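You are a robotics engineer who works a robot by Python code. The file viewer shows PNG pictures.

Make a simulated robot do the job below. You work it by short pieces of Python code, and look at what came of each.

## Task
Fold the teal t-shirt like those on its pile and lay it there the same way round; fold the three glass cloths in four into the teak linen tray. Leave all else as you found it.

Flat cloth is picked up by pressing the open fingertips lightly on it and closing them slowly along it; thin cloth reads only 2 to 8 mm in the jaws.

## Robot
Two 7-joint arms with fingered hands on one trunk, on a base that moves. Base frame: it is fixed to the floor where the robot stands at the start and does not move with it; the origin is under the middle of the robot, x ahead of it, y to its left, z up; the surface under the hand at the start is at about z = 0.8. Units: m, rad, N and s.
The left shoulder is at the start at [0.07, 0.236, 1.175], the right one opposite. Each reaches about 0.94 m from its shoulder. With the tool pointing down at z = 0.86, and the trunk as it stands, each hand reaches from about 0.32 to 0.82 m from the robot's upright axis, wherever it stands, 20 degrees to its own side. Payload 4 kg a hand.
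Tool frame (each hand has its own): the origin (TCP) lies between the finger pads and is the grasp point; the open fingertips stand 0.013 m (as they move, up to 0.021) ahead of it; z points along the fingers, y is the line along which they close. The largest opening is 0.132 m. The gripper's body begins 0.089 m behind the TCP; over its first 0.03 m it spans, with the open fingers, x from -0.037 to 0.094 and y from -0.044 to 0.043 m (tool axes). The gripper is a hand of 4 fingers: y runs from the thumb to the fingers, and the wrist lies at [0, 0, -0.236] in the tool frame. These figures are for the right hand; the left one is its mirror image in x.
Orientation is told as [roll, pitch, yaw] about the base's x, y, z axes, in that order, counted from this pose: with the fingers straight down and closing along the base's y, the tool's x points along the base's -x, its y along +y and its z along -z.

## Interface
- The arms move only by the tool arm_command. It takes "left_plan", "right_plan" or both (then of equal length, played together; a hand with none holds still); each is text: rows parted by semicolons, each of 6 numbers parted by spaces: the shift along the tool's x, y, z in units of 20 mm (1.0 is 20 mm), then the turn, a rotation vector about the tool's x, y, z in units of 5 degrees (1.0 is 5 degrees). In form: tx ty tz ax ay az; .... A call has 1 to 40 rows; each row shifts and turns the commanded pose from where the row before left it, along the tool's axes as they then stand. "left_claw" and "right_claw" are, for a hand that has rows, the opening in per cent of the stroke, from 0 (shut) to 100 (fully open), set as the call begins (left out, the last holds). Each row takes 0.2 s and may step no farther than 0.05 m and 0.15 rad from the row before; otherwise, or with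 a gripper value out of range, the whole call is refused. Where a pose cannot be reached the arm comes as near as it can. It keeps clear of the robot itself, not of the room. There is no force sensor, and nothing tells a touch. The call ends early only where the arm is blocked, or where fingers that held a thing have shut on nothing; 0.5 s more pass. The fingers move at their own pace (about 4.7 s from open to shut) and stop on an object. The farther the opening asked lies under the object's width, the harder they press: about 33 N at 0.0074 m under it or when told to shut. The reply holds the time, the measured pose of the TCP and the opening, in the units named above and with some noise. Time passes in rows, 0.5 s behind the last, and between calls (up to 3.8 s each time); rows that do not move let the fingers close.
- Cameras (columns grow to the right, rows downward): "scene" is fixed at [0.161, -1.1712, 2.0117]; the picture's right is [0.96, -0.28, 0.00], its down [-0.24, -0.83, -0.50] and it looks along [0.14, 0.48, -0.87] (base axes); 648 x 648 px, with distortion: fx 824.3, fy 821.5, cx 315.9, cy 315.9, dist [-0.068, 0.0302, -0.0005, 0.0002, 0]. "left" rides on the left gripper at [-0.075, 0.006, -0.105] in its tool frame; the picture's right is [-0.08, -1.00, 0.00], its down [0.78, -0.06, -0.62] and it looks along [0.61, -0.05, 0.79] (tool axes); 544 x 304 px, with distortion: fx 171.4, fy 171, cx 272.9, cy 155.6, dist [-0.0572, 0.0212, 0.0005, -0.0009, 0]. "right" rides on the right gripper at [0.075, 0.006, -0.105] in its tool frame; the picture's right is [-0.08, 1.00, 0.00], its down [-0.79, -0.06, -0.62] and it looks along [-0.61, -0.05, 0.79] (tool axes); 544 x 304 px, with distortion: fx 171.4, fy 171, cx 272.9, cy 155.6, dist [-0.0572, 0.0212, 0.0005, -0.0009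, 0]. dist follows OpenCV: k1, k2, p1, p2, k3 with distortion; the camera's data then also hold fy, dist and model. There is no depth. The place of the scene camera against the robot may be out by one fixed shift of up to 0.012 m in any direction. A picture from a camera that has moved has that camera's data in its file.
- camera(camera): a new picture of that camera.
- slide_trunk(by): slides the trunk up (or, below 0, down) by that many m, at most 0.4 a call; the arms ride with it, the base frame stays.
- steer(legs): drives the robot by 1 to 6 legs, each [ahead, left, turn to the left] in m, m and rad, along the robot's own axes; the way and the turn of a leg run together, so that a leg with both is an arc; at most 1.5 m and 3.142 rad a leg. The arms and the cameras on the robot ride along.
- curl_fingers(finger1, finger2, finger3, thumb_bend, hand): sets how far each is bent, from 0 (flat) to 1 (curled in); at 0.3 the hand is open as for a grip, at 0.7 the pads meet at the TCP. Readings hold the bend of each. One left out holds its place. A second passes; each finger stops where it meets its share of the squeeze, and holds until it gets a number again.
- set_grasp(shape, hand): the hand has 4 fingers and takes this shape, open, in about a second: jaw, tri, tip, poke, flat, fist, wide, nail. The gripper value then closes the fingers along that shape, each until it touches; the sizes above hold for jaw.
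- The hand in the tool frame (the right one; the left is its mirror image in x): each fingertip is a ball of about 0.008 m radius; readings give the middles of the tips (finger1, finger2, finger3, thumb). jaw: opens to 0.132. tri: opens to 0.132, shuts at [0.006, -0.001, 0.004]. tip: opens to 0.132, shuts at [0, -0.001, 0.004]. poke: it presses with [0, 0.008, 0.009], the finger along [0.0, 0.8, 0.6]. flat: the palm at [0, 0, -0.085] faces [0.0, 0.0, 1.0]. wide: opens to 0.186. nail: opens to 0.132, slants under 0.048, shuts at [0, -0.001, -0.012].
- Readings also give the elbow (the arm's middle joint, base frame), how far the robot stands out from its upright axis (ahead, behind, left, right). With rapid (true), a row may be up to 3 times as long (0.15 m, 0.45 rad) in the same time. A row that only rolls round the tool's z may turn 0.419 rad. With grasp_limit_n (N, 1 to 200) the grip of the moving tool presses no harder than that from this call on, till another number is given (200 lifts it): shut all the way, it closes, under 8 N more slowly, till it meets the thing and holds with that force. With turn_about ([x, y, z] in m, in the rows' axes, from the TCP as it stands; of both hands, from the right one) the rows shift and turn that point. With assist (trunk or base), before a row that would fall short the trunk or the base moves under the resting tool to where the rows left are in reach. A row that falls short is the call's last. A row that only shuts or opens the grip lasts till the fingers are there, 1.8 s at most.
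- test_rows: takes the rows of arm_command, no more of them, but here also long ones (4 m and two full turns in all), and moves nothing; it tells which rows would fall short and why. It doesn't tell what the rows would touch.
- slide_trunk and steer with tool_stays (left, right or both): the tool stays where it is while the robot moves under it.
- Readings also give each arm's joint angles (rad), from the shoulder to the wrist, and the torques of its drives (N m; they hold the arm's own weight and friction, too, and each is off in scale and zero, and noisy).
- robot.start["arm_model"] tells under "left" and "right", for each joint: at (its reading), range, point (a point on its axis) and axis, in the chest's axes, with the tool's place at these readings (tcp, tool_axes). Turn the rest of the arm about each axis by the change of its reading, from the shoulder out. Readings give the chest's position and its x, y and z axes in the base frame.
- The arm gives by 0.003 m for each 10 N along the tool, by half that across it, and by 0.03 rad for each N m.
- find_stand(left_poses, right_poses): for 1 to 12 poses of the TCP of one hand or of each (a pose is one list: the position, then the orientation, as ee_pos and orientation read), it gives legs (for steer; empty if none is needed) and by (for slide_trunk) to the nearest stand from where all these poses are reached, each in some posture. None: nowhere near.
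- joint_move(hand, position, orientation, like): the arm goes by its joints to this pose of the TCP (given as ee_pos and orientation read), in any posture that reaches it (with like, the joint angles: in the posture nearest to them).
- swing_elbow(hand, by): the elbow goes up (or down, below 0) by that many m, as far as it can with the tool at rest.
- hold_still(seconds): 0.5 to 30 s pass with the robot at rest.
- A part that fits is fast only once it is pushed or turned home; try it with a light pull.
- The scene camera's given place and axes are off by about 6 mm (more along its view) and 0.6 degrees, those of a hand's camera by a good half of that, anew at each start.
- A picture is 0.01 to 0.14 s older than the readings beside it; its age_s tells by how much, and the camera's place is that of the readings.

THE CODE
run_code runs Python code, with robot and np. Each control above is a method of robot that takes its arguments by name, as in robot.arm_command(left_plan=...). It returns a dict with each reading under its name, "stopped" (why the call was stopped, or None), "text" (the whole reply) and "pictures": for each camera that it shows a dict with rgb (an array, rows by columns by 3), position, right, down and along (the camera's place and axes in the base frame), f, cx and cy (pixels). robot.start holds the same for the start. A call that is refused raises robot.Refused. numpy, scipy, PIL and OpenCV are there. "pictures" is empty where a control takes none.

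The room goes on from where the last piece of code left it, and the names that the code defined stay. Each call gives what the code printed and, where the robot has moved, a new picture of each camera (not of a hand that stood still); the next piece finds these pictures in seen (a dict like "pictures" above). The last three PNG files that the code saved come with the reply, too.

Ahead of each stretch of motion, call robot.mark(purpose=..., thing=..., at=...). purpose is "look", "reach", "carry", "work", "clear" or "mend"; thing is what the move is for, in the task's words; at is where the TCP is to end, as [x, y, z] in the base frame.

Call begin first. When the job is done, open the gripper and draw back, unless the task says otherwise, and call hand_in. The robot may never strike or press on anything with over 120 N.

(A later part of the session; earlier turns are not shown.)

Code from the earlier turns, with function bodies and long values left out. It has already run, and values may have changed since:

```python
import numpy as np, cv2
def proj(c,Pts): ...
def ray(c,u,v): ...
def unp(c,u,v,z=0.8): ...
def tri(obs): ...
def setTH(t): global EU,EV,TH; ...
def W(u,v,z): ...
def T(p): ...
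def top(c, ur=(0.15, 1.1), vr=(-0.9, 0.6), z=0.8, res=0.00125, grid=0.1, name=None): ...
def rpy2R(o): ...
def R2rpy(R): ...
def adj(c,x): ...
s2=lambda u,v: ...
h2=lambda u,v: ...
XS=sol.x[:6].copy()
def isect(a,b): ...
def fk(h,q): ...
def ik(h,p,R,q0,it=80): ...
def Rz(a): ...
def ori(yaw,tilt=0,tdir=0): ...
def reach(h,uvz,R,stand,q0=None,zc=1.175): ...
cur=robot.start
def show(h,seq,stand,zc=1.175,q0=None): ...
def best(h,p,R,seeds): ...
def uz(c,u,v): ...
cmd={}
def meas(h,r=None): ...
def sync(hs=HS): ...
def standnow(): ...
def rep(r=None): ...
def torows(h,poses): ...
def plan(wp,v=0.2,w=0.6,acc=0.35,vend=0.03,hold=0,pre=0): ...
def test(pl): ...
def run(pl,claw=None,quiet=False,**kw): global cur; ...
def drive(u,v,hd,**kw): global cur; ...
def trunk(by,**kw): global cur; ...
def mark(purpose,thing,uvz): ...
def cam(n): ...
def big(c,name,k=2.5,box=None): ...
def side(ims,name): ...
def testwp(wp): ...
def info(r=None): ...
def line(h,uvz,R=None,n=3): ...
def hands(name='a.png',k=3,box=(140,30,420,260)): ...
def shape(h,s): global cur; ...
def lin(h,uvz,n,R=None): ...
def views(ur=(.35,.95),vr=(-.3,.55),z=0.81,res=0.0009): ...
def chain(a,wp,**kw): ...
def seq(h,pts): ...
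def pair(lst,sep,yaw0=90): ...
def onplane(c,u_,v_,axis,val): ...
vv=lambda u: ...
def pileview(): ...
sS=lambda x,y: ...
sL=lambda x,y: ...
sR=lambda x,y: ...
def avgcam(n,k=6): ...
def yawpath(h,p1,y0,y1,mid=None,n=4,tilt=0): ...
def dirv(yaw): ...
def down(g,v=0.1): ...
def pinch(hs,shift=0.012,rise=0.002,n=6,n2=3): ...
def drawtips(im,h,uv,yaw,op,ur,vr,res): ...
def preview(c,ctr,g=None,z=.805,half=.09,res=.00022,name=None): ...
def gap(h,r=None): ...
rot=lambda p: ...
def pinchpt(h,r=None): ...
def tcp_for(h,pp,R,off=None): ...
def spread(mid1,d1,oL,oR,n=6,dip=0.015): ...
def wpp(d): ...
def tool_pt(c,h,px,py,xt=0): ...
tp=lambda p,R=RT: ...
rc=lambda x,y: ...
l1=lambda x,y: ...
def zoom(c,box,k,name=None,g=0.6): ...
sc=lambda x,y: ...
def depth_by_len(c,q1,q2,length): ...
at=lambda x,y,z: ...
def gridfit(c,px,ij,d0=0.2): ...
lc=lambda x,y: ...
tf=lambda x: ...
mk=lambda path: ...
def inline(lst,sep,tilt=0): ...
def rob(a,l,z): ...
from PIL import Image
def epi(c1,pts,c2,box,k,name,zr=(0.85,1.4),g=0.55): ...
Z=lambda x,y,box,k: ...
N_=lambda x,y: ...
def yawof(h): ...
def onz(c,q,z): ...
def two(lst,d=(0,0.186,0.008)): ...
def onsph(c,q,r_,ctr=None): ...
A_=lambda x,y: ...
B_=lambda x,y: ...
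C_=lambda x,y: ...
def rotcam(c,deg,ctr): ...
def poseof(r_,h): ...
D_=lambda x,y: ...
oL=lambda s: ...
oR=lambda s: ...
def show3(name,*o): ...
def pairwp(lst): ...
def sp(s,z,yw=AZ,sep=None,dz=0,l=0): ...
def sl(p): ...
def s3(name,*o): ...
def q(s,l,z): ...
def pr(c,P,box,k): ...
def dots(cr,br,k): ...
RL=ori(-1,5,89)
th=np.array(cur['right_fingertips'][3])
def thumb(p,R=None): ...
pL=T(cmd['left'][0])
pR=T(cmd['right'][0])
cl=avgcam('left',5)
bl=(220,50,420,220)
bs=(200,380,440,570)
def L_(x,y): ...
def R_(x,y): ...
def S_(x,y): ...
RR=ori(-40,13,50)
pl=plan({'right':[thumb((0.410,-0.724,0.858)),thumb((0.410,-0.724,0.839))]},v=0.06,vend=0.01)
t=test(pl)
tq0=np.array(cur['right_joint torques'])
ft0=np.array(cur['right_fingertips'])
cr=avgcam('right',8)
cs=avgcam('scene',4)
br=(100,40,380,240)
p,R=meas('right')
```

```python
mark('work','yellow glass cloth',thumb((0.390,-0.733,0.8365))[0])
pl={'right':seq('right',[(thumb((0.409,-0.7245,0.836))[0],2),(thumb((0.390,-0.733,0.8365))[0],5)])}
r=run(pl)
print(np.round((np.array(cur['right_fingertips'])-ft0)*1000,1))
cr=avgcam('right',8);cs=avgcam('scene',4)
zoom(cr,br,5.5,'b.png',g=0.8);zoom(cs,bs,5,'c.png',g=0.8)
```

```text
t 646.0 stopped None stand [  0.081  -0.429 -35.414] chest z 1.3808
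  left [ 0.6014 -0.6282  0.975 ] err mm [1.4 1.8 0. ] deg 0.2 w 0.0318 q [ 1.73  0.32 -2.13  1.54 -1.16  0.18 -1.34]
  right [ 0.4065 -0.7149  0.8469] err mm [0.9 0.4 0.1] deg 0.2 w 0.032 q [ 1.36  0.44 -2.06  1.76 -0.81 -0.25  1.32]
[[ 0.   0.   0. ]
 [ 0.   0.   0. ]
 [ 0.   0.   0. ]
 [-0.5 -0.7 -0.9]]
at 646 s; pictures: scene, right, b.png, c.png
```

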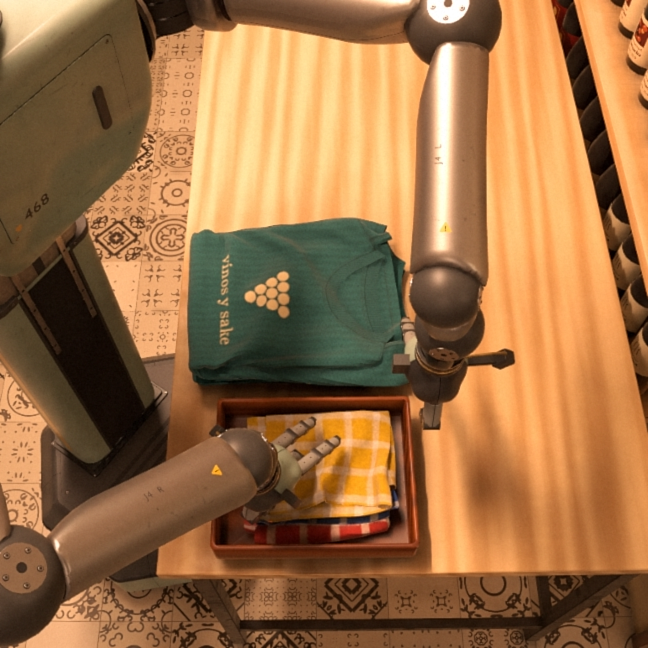

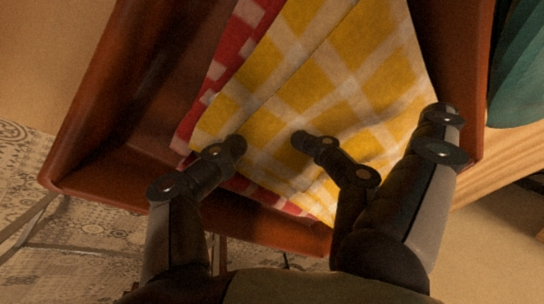

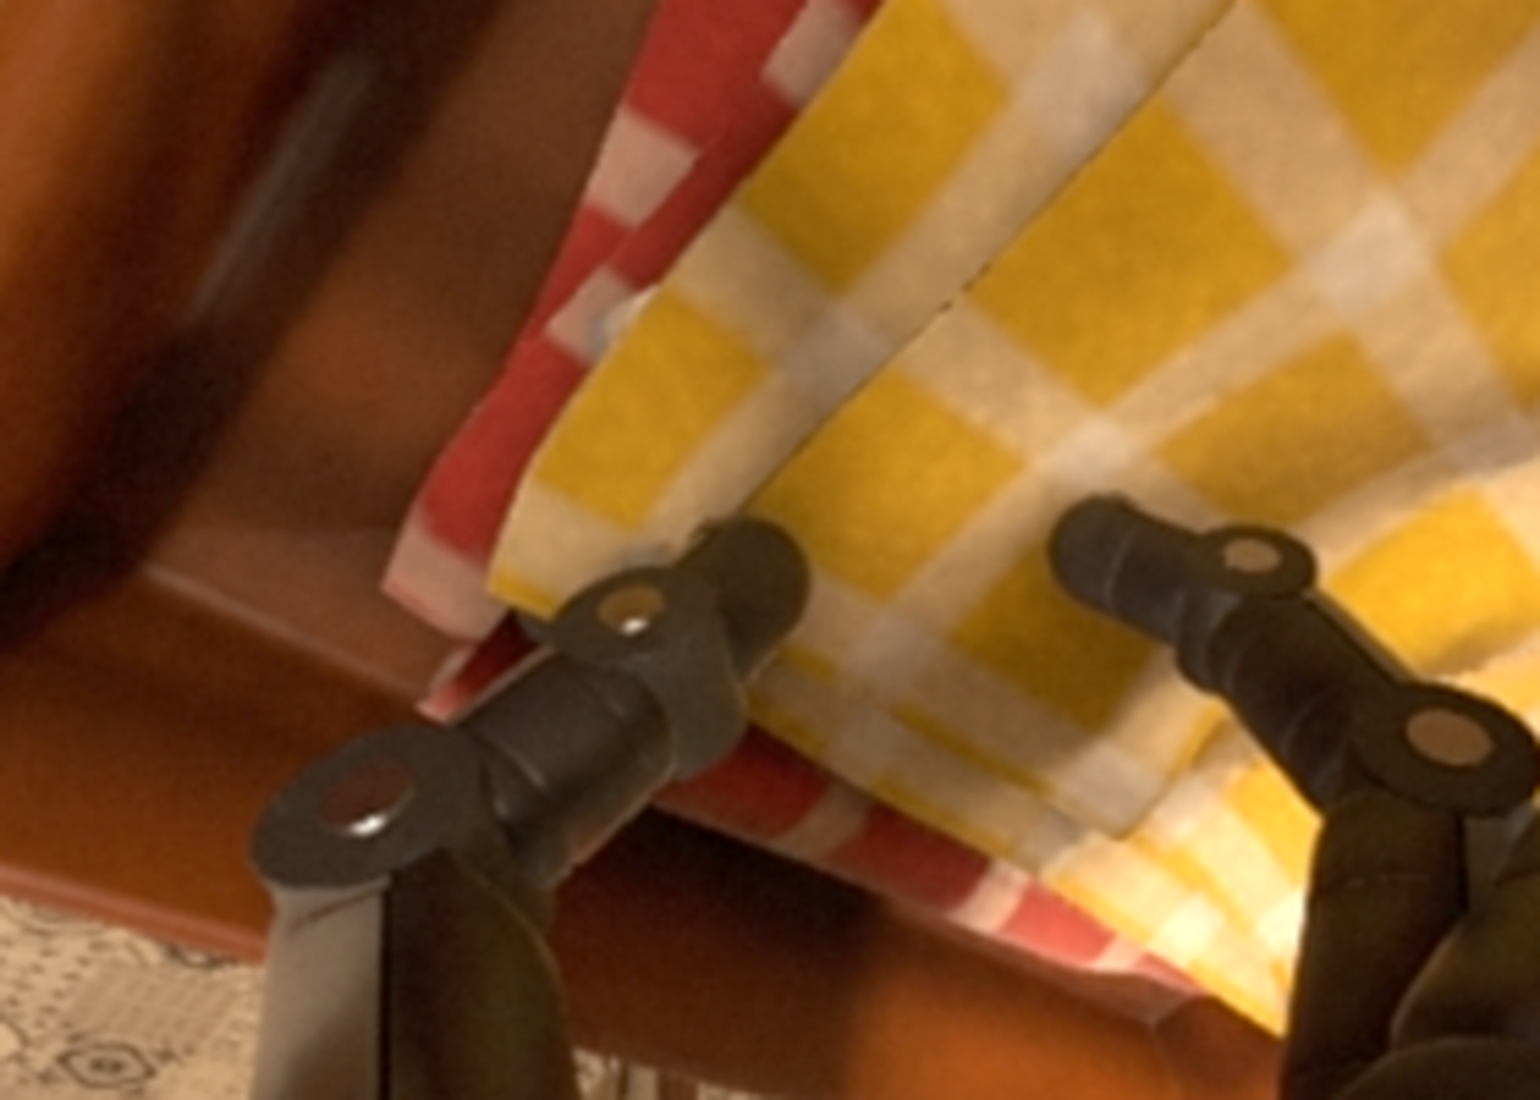

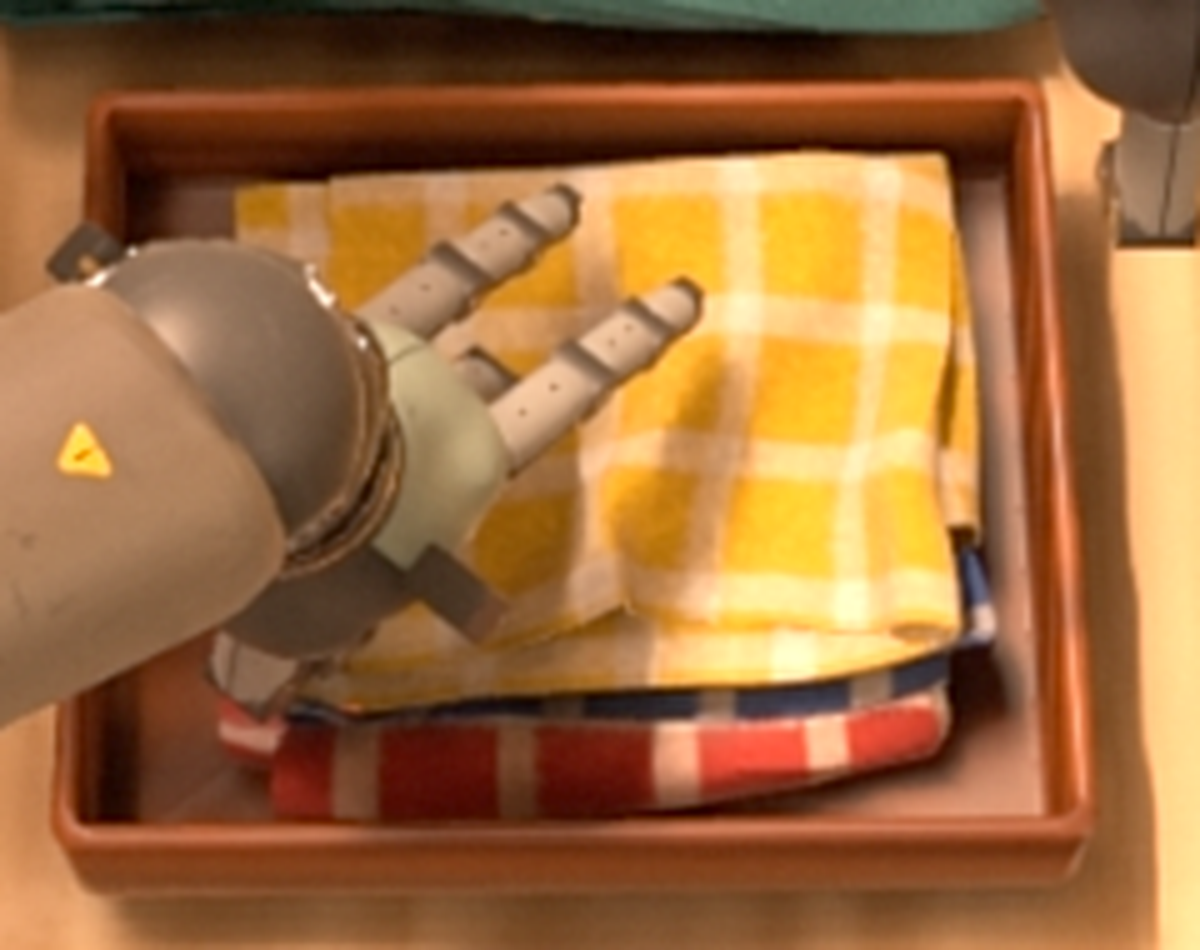

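```python
pR=T(cmd['right'][0]);pL=T(cmd['left'][0])
eR=rob(0.33,-0.20,1.04);eL=rob(0.47,0.24,1.06);print(eR,eL)
mark('clear','yellow glass cloth',eR)
pl=plan({'left':[(tuple(pL+[0,0.01,0.025]),RL),(eL,ori(-15))],
         'right':[(tuple(pR+[0,0,0.07]),RR),(eR,ori(-35))]},v=0.16,vend=0.03)
t=test(pl)
if 'short' not in t['text']: r=run(pl,claw={'left':0.12,'right':0.12})
else: print(t['text'])
cs=avgcam('scene',8);cr=avgcam('right',8);cl=avgcam('left',5)
zoom(cs,(170,200,450,580),3.5,'a.png',g=0.85)
zoom(cr,(0,0,544,304),2.5,'b.png',g=0.8);zoom(cl,(0,0,544,304),2.5,'c.png',g=0.8)
```

```text
(np.float64(0.23417618481492272), np.float64(-0.7827367231428677), 1.04) (np.float64(0.6032458946709957), np.float64(-0.5052704202036565), 1.06)
12 rows: every row is in reach
left fingertips at the last pose, as now bent (base frame): [[0.522, -0.569, 1.072], [0.462, -0.625, 1.055], [0.481, -0.546, 1.072], [0.437, -0.668, 1.056]]
right fingertips at the last pose, as now bent (base frame): [[0.084, -0.733, 1.052], [0.038, -0.801, 1.035], [0.113, -0.769, 1.052], [-0.001, -0.833, 1.037]]
t 649.0 stopped None stand [  0.081  -0.429 -35.414] chest z 1.3815
  left [ 0.6047 -0.5033  1.06  ] err mm [ 1.5  2.  -0. ] deg 0.2 w 0.1182 q [ 1.99  0.78 -2.16  2.03 -1.19  0.14 -1.6 ]
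  right [ 0.235  -0.7816  1.0401] err mm [0.8 1.2 0.1] deg 0.4 w 0.1202 q [ 1.83  0.82 -2.    2.5  -1.29 -0.08  1.62]
at 649 s; pictures: scene, right, left, a.png, b.png, c.png
```

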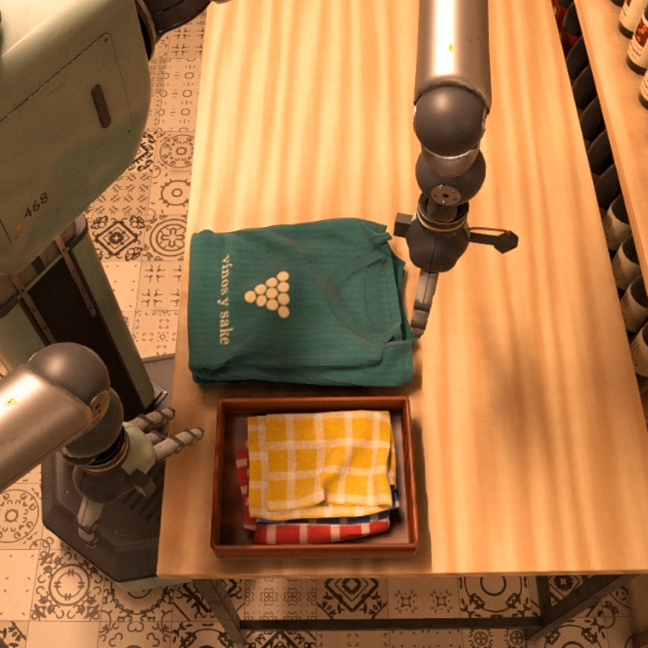

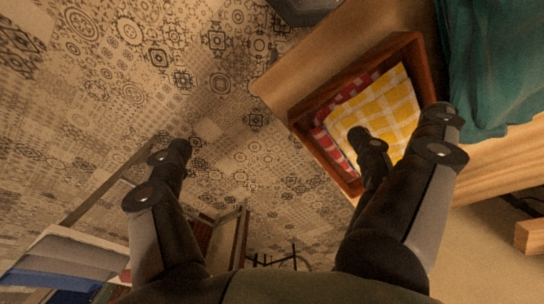

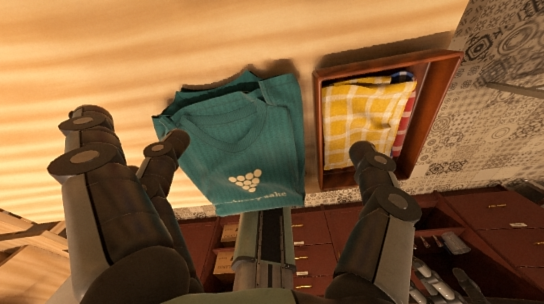

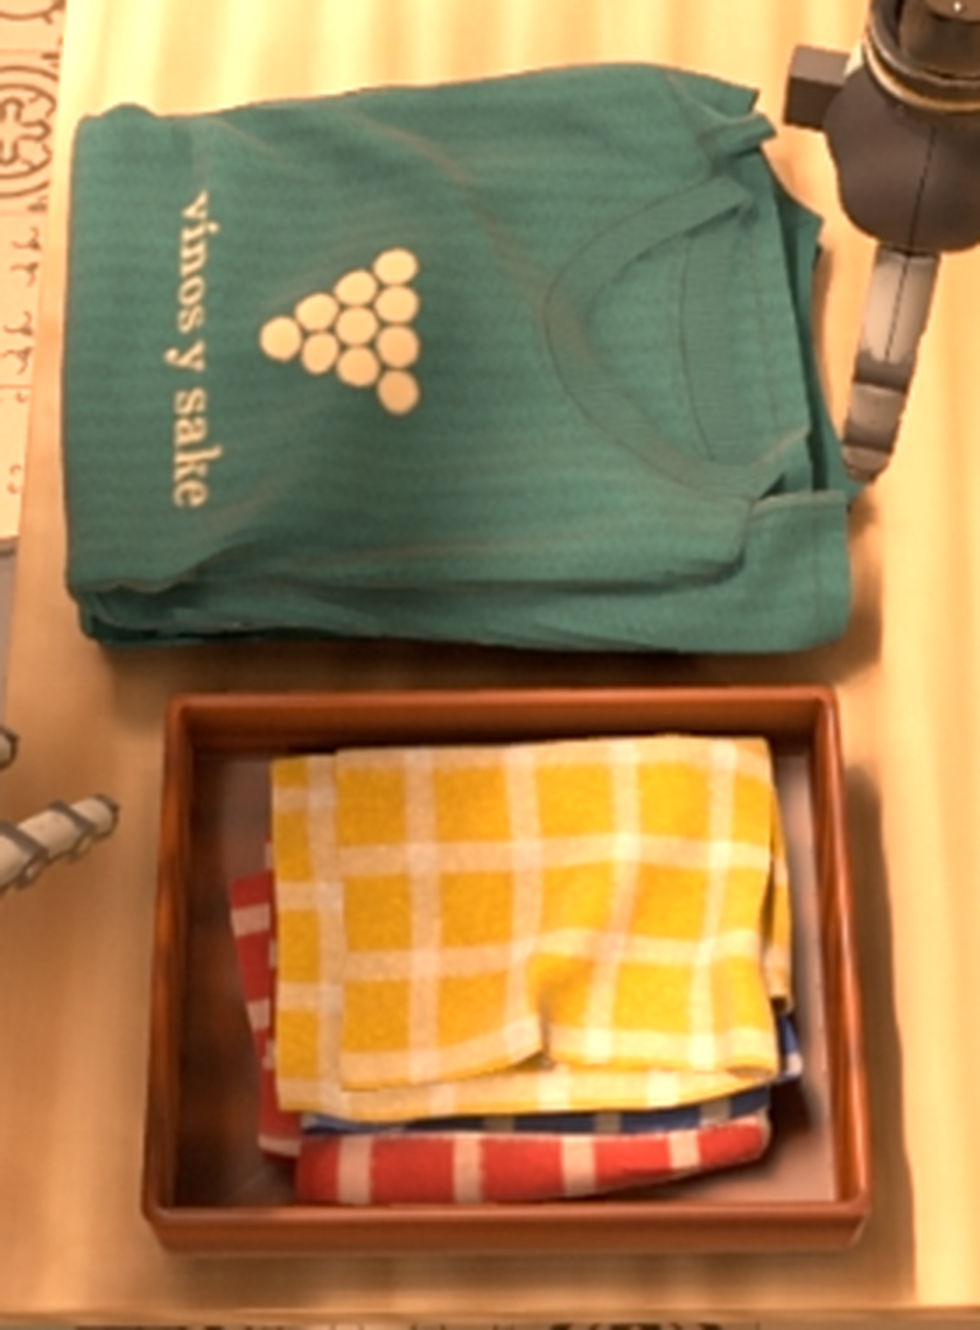

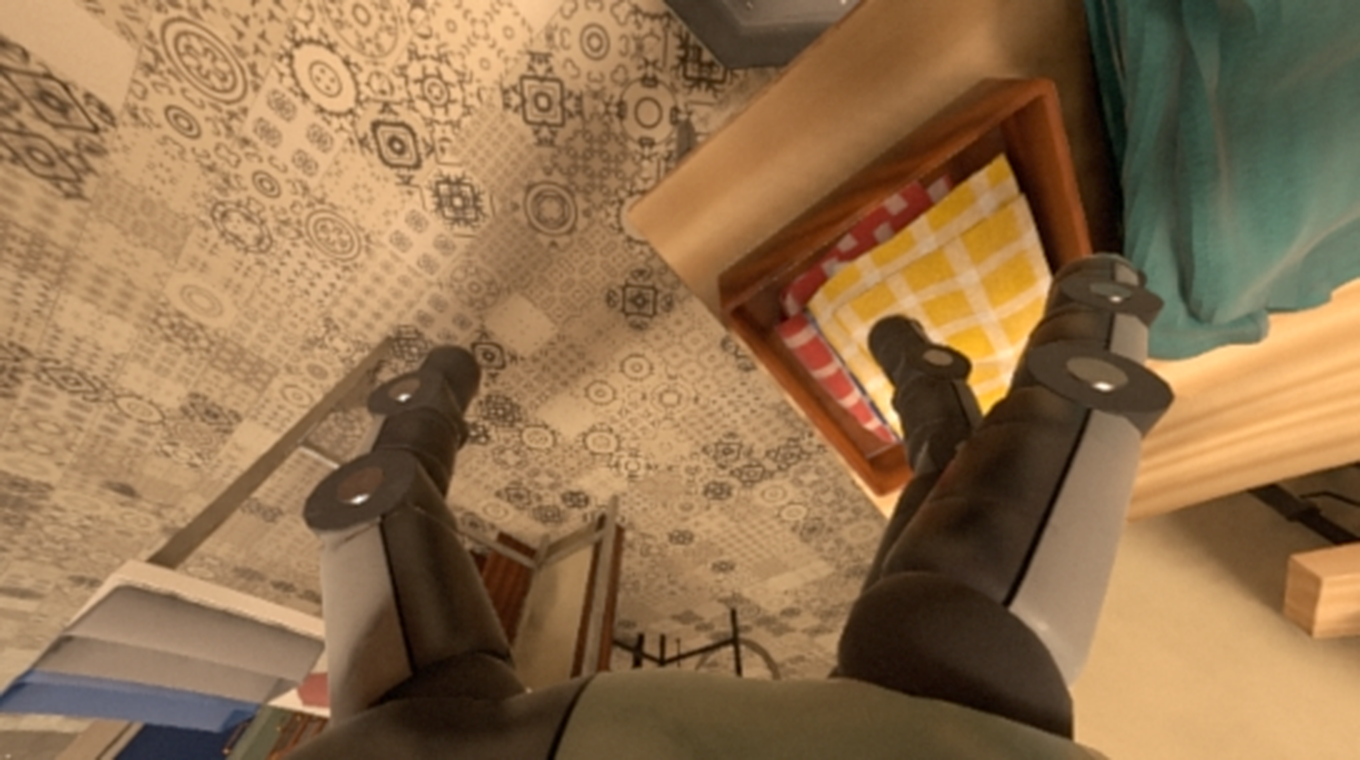

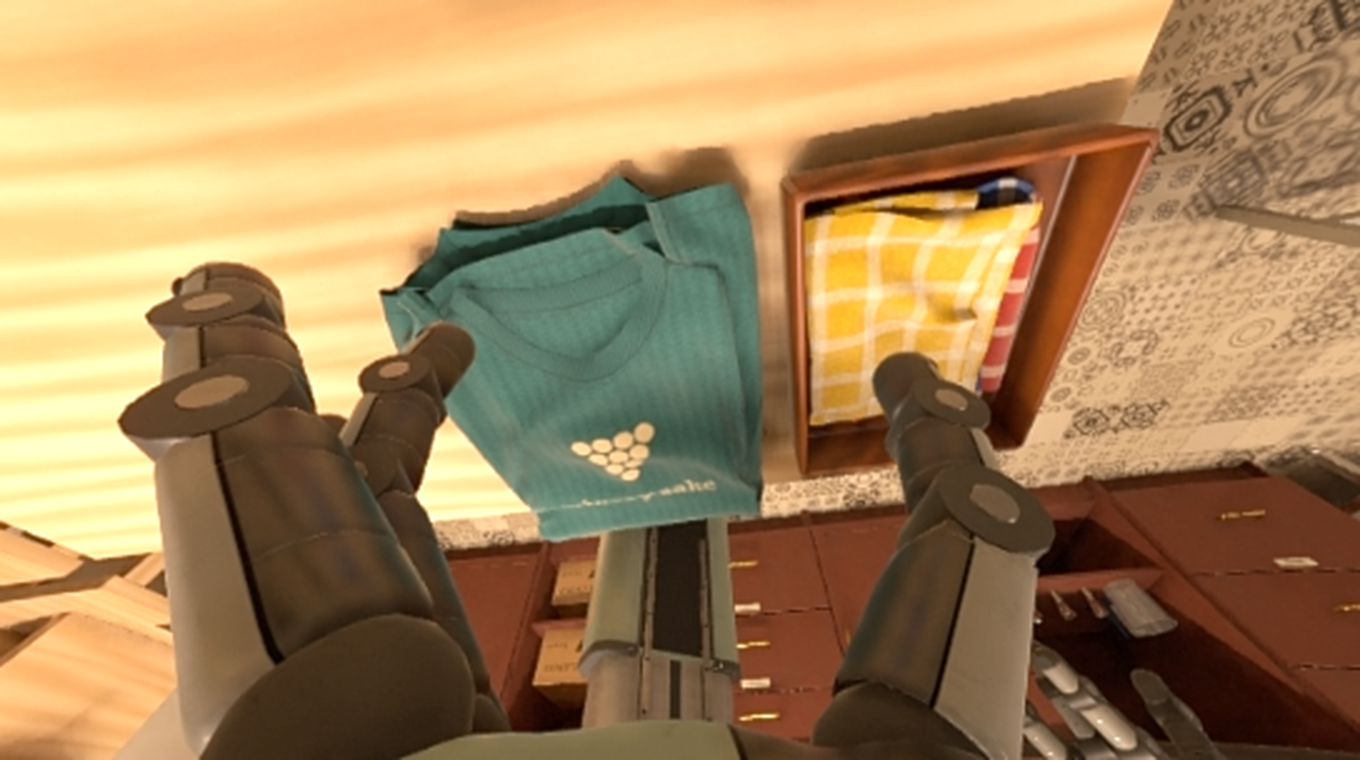

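```python
c0=adj(robot.start['pictures']['scene'],XS)
side([top(c,ur=(0.2,0.7),vr=(-0.86,-0.15),z=0.85,res=0.0007,grid=0.05) for c in (c0,cs)],'a.png')
side([Image.fromarray(c0['rgb']),Image.fromarray(cs['rgb'])],'b.png')
```

```text
at 649 s; pictures: a.png, b.png
```

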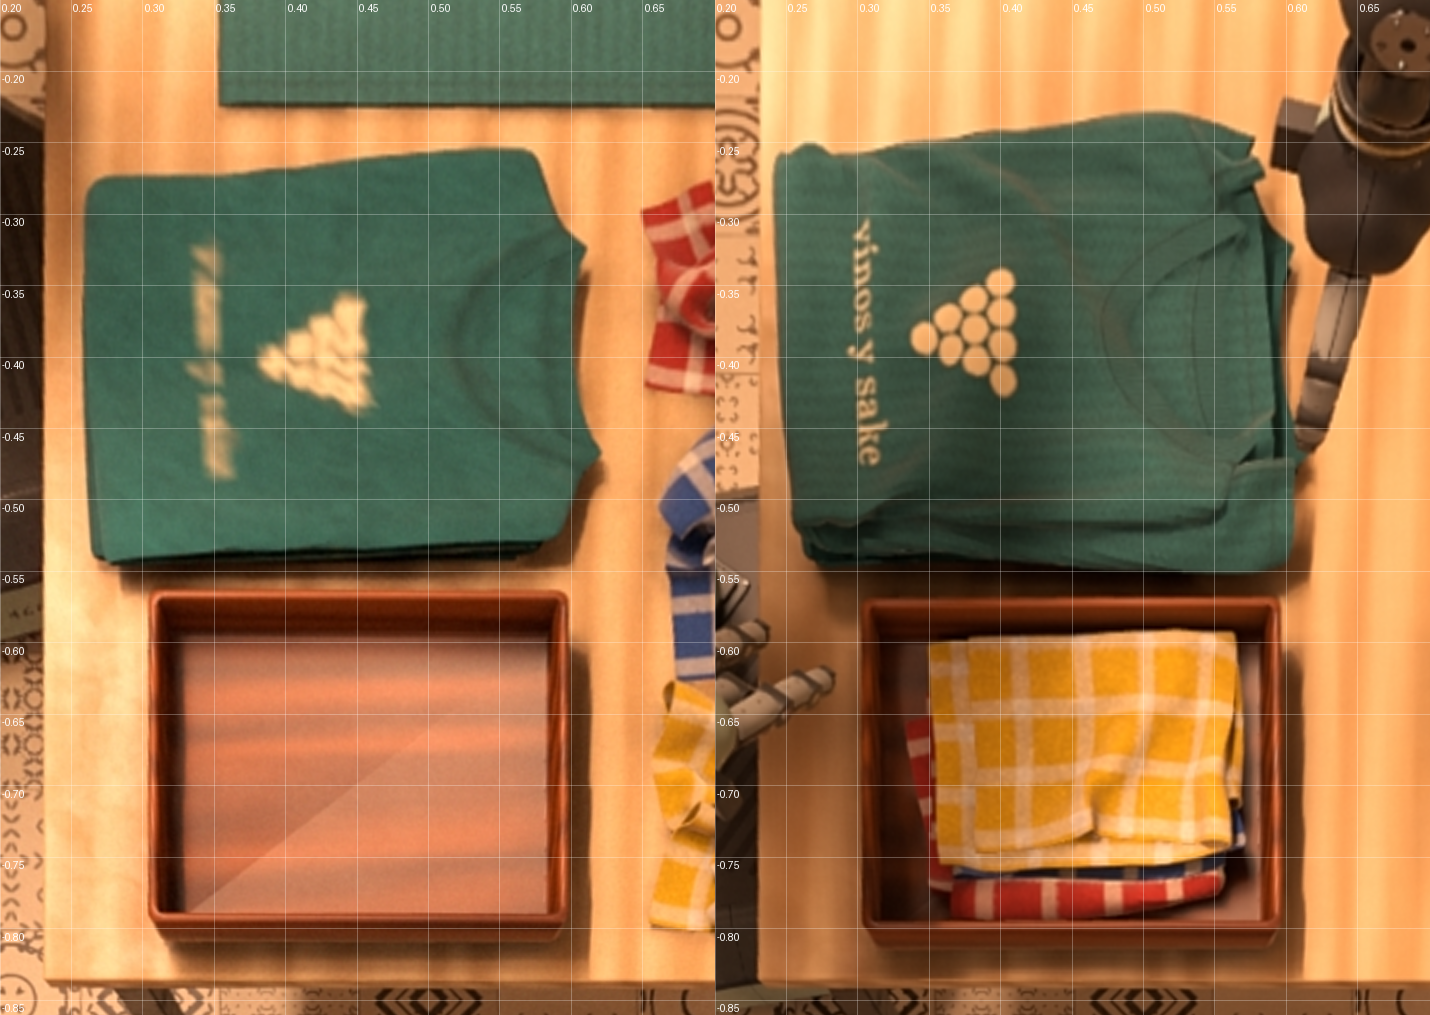

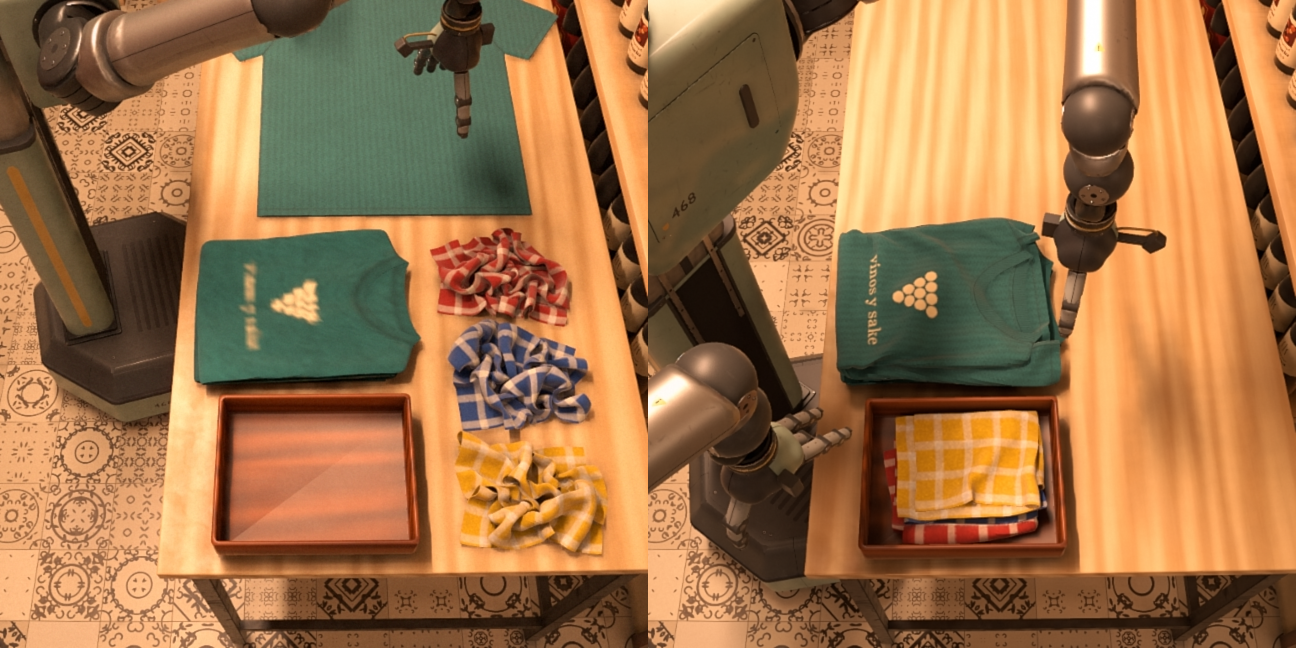

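Request:
hand_in()

```text
Handed in.
```

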